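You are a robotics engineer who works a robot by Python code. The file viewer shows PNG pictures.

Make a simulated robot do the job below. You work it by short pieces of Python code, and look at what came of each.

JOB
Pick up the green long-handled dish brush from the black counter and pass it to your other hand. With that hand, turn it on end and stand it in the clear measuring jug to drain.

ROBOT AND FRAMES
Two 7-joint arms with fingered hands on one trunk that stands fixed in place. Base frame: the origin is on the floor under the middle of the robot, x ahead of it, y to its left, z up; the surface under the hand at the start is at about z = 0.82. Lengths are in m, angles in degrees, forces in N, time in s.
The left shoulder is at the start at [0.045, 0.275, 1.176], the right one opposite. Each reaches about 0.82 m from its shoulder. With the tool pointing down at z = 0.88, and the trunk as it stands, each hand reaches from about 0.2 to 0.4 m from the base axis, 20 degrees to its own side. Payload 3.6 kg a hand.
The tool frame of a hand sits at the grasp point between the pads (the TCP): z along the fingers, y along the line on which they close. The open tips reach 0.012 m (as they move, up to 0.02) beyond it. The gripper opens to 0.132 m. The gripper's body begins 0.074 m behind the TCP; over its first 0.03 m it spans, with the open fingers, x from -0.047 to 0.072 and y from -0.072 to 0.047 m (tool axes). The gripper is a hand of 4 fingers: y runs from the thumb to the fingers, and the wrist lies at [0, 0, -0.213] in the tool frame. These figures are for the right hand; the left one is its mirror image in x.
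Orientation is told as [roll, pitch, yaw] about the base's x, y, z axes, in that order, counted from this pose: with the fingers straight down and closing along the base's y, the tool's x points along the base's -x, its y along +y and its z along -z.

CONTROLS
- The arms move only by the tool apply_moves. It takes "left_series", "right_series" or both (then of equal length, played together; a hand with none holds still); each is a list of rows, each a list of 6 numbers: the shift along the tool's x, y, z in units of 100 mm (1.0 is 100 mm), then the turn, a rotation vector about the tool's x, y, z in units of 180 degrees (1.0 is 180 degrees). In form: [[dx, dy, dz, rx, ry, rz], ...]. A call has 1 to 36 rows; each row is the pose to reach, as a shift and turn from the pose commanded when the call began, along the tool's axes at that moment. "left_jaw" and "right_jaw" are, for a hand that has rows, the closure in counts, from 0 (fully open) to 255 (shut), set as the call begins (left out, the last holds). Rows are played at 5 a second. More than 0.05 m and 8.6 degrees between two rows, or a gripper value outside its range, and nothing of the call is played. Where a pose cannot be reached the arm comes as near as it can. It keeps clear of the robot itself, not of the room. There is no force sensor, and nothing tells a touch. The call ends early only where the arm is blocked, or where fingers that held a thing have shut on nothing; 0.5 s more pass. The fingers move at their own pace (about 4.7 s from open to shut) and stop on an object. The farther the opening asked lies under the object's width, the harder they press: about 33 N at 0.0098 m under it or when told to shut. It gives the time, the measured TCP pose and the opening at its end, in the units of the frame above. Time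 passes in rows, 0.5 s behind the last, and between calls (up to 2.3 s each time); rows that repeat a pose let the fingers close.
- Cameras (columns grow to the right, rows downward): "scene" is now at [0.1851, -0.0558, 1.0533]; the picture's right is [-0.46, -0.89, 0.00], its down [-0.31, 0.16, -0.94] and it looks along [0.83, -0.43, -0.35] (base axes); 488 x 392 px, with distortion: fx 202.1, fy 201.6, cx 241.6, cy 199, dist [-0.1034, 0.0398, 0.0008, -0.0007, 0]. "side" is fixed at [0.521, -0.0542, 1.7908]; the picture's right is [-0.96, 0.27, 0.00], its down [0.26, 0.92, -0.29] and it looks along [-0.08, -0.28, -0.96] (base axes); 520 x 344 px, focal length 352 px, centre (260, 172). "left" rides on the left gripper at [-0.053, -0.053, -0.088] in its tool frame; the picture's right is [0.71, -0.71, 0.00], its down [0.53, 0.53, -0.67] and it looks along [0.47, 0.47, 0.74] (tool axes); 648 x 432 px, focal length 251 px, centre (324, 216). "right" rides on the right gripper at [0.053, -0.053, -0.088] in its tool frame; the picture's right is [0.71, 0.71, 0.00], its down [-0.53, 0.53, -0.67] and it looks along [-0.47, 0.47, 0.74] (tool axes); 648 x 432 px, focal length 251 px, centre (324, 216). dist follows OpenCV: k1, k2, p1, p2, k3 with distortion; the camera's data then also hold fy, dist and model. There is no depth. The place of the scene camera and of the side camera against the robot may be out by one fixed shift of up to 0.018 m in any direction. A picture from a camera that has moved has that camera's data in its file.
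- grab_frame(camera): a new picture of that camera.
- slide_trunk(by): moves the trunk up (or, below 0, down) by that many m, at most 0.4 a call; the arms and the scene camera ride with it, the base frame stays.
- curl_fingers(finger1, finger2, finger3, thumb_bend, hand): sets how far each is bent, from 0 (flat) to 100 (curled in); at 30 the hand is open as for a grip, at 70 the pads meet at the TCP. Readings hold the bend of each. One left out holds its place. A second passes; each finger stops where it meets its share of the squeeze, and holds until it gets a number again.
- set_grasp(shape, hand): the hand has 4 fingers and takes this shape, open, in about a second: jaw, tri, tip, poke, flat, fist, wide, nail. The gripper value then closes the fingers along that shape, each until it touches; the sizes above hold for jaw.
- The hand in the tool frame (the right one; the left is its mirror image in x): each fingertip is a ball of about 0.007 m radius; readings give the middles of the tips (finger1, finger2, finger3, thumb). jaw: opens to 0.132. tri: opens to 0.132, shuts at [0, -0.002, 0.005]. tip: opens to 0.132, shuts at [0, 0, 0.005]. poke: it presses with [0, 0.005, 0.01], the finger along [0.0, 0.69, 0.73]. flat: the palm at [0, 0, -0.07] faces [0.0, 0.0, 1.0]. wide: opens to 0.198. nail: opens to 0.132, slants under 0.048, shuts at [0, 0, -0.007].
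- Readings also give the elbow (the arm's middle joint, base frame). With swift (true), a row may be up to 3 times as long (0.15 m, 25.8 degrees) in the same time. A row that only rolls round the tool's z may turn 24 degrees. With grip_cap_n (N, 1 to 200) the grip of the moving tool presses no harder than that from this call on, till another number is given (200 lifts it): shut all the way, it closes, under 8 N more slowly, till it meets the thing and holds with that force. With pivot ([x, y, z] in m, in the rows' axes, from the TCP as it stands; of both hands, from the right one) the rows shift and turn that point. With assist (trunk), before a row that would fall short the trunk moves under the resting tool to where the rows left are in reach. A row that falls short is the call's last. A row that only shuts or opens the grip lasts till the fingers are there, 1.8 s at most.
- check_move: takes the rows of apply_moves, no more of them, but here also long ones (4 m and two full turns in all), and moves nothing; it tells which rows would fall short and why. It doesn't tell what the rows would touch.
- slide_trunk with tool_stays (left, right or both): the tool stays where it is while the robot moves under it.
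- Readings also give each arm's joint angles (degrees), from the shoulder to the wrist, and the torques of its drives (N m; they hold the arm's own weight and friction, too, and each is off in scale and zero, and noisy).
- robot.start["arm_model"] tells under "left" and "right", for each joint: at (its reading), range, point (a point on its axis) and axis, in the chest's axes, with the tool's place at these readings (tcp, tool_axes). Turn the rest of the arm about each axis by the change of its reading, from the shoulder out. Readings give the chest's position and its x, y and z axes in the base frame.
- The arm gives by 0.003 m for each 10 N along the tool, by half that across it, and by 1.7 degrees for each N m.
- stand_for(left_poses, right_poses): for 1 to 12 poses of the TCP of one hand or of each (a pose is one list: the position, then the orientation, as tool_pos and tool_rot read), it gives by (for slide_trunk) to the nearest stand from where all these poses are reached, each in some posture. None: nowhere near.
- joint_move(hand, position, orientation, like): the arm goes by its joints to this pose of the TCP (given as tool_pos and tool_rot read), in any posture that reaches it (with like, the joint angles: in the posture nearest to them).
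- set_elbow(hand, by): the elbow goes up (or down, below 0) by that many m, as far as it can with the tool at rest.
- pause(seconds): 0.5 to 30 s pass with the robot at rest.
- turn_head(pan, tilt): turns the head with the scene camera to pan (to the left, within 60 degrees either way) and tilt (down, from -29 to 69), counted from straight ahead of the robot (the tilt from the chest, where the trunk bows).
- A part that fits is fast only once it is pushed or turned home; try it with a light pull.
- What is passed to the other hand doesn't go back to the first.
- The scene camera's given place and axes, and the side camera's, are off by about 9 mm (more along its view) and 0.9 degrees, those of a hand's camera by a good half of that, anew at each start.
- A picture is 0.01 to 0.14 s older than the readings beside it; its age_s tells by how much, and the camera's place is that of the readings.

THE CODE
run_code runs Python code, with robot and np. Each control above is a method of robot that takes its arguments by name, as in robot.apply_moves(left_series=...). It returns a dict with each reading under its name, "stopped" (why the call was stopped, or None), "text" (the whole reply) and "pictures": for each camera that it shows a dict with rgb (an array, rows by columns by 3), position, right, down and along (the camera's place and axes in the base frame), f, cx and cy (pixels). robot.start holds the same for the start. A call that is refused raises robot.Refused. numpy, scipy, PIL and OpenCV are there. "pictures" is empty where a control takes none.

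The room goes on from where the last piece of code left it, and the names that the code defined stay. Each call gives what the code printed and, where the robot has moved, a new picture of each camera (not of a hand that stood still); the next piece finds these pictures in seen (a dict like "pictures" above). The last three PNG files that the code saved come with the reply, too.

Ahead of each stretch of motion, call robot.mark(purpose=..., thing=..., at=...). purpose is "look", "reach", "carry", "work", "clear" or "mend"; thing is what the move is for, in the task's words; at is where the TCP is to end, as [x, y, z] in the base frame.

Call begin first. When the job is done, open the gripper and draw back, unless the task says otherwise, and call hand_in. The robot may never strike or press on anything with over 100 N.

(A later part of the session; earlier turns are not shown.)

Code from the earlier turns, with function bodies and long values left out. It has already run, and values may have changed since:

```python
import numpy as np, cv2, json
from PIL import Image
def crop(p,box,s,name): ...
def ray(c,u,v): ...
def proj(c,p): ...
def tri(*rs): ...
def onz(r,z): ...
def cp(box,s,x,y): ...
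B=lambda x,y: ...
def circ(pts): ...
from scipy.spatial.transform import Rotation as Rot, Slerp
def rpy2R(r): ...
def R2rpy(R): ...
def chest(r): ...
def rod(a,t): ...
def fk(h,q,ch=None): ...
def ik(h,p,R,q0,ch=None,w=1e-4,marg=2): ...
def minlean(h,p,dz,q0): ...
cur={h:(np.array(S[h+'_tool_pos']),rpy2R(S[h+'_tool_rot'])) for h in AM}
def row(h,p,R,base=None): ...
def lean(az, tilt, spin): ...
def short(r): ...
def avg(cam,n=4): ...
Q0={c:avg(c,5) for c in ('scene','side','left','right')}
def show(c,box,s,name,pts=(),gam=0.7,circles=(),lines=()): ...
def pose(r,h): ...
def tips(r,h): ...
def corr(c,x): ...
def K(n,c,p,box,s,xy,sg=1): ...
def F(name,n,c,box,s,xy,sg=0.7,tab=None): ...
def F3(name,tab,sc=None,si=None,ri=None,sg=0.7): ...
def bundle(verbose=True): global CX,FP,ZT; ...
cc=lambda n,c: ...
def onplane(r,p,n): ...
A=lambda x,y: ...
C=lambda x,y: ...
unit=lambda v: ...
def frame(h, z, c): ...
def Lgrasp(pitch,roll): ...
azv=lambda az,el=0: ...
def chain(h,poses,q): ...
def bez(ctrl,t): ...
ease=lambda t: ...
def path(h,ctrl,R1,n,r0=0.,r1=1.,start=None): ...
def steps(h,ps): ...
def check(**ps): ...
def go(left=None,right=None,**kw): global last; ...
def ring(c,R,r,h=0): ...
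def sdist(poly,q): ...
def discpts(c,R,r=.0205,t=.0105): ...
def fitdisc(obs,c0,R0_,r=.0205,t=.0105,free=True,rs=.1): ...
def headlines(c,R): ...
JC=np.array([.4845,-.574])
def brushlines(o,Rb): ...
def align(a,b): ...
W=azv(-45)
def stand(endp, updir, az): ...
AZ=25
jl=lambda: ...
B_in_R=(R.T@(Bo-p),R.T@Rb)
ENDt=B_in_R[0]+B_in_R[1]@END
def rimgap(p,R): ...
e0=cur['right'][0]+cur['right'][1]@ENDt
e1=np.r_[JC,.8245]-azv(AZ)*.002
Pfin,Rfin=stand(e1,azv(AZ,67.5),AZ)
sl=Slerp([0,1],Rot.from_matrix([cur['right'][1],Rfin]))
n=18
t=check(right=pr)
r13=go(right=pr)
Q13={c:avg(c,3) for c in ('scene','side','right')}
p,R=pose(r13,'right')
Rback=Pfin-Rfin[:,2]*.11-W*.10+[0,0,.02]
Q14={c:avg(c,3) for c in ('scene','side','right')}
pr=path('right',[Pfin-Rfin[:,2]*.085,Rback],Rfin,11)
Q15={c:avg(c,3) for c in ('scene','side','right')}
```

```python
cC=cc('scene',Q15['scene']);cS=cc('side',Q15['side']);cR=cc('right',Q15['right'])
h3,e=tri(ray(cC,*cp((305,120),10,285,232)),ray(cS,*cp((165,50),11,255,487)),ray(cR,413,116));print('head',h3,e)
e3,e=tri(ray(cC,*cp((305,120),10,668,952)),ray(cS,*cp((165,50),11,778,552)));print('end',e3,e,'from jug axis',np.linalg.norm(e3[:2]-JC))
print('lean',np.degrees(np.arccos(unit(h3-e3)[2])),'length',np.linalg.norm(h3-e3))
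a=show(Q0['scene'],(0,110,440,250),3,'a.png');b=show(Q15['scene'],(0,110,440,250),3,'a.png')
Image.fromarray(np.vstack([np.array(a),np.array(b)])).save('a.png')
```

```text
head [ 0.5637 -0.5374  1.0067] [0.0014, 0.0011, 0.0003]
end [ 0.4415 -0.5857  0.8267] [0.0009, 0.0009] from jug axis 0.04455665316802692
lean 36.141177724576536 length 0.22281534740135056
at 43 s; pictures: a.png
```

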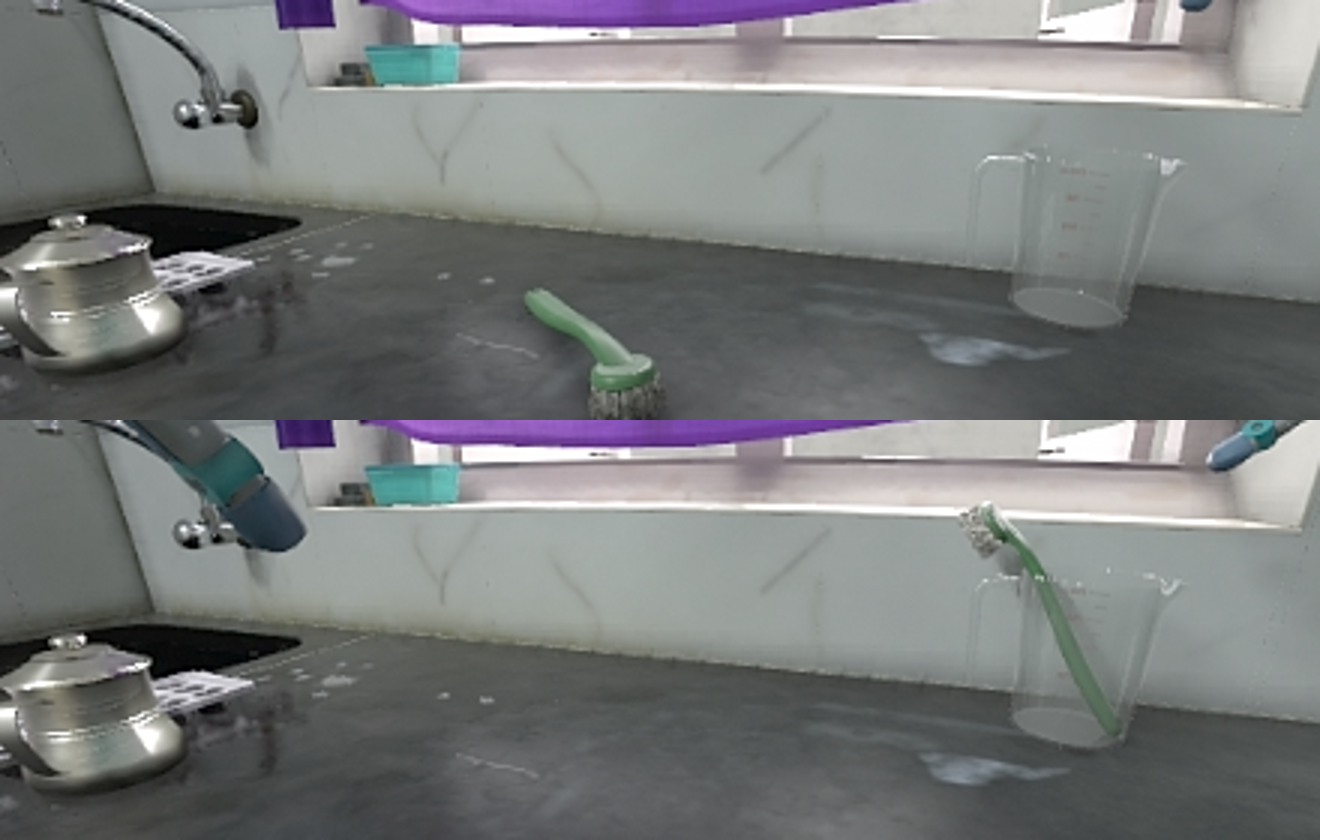

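Request:
hand_in()

```text
Handed in.
```

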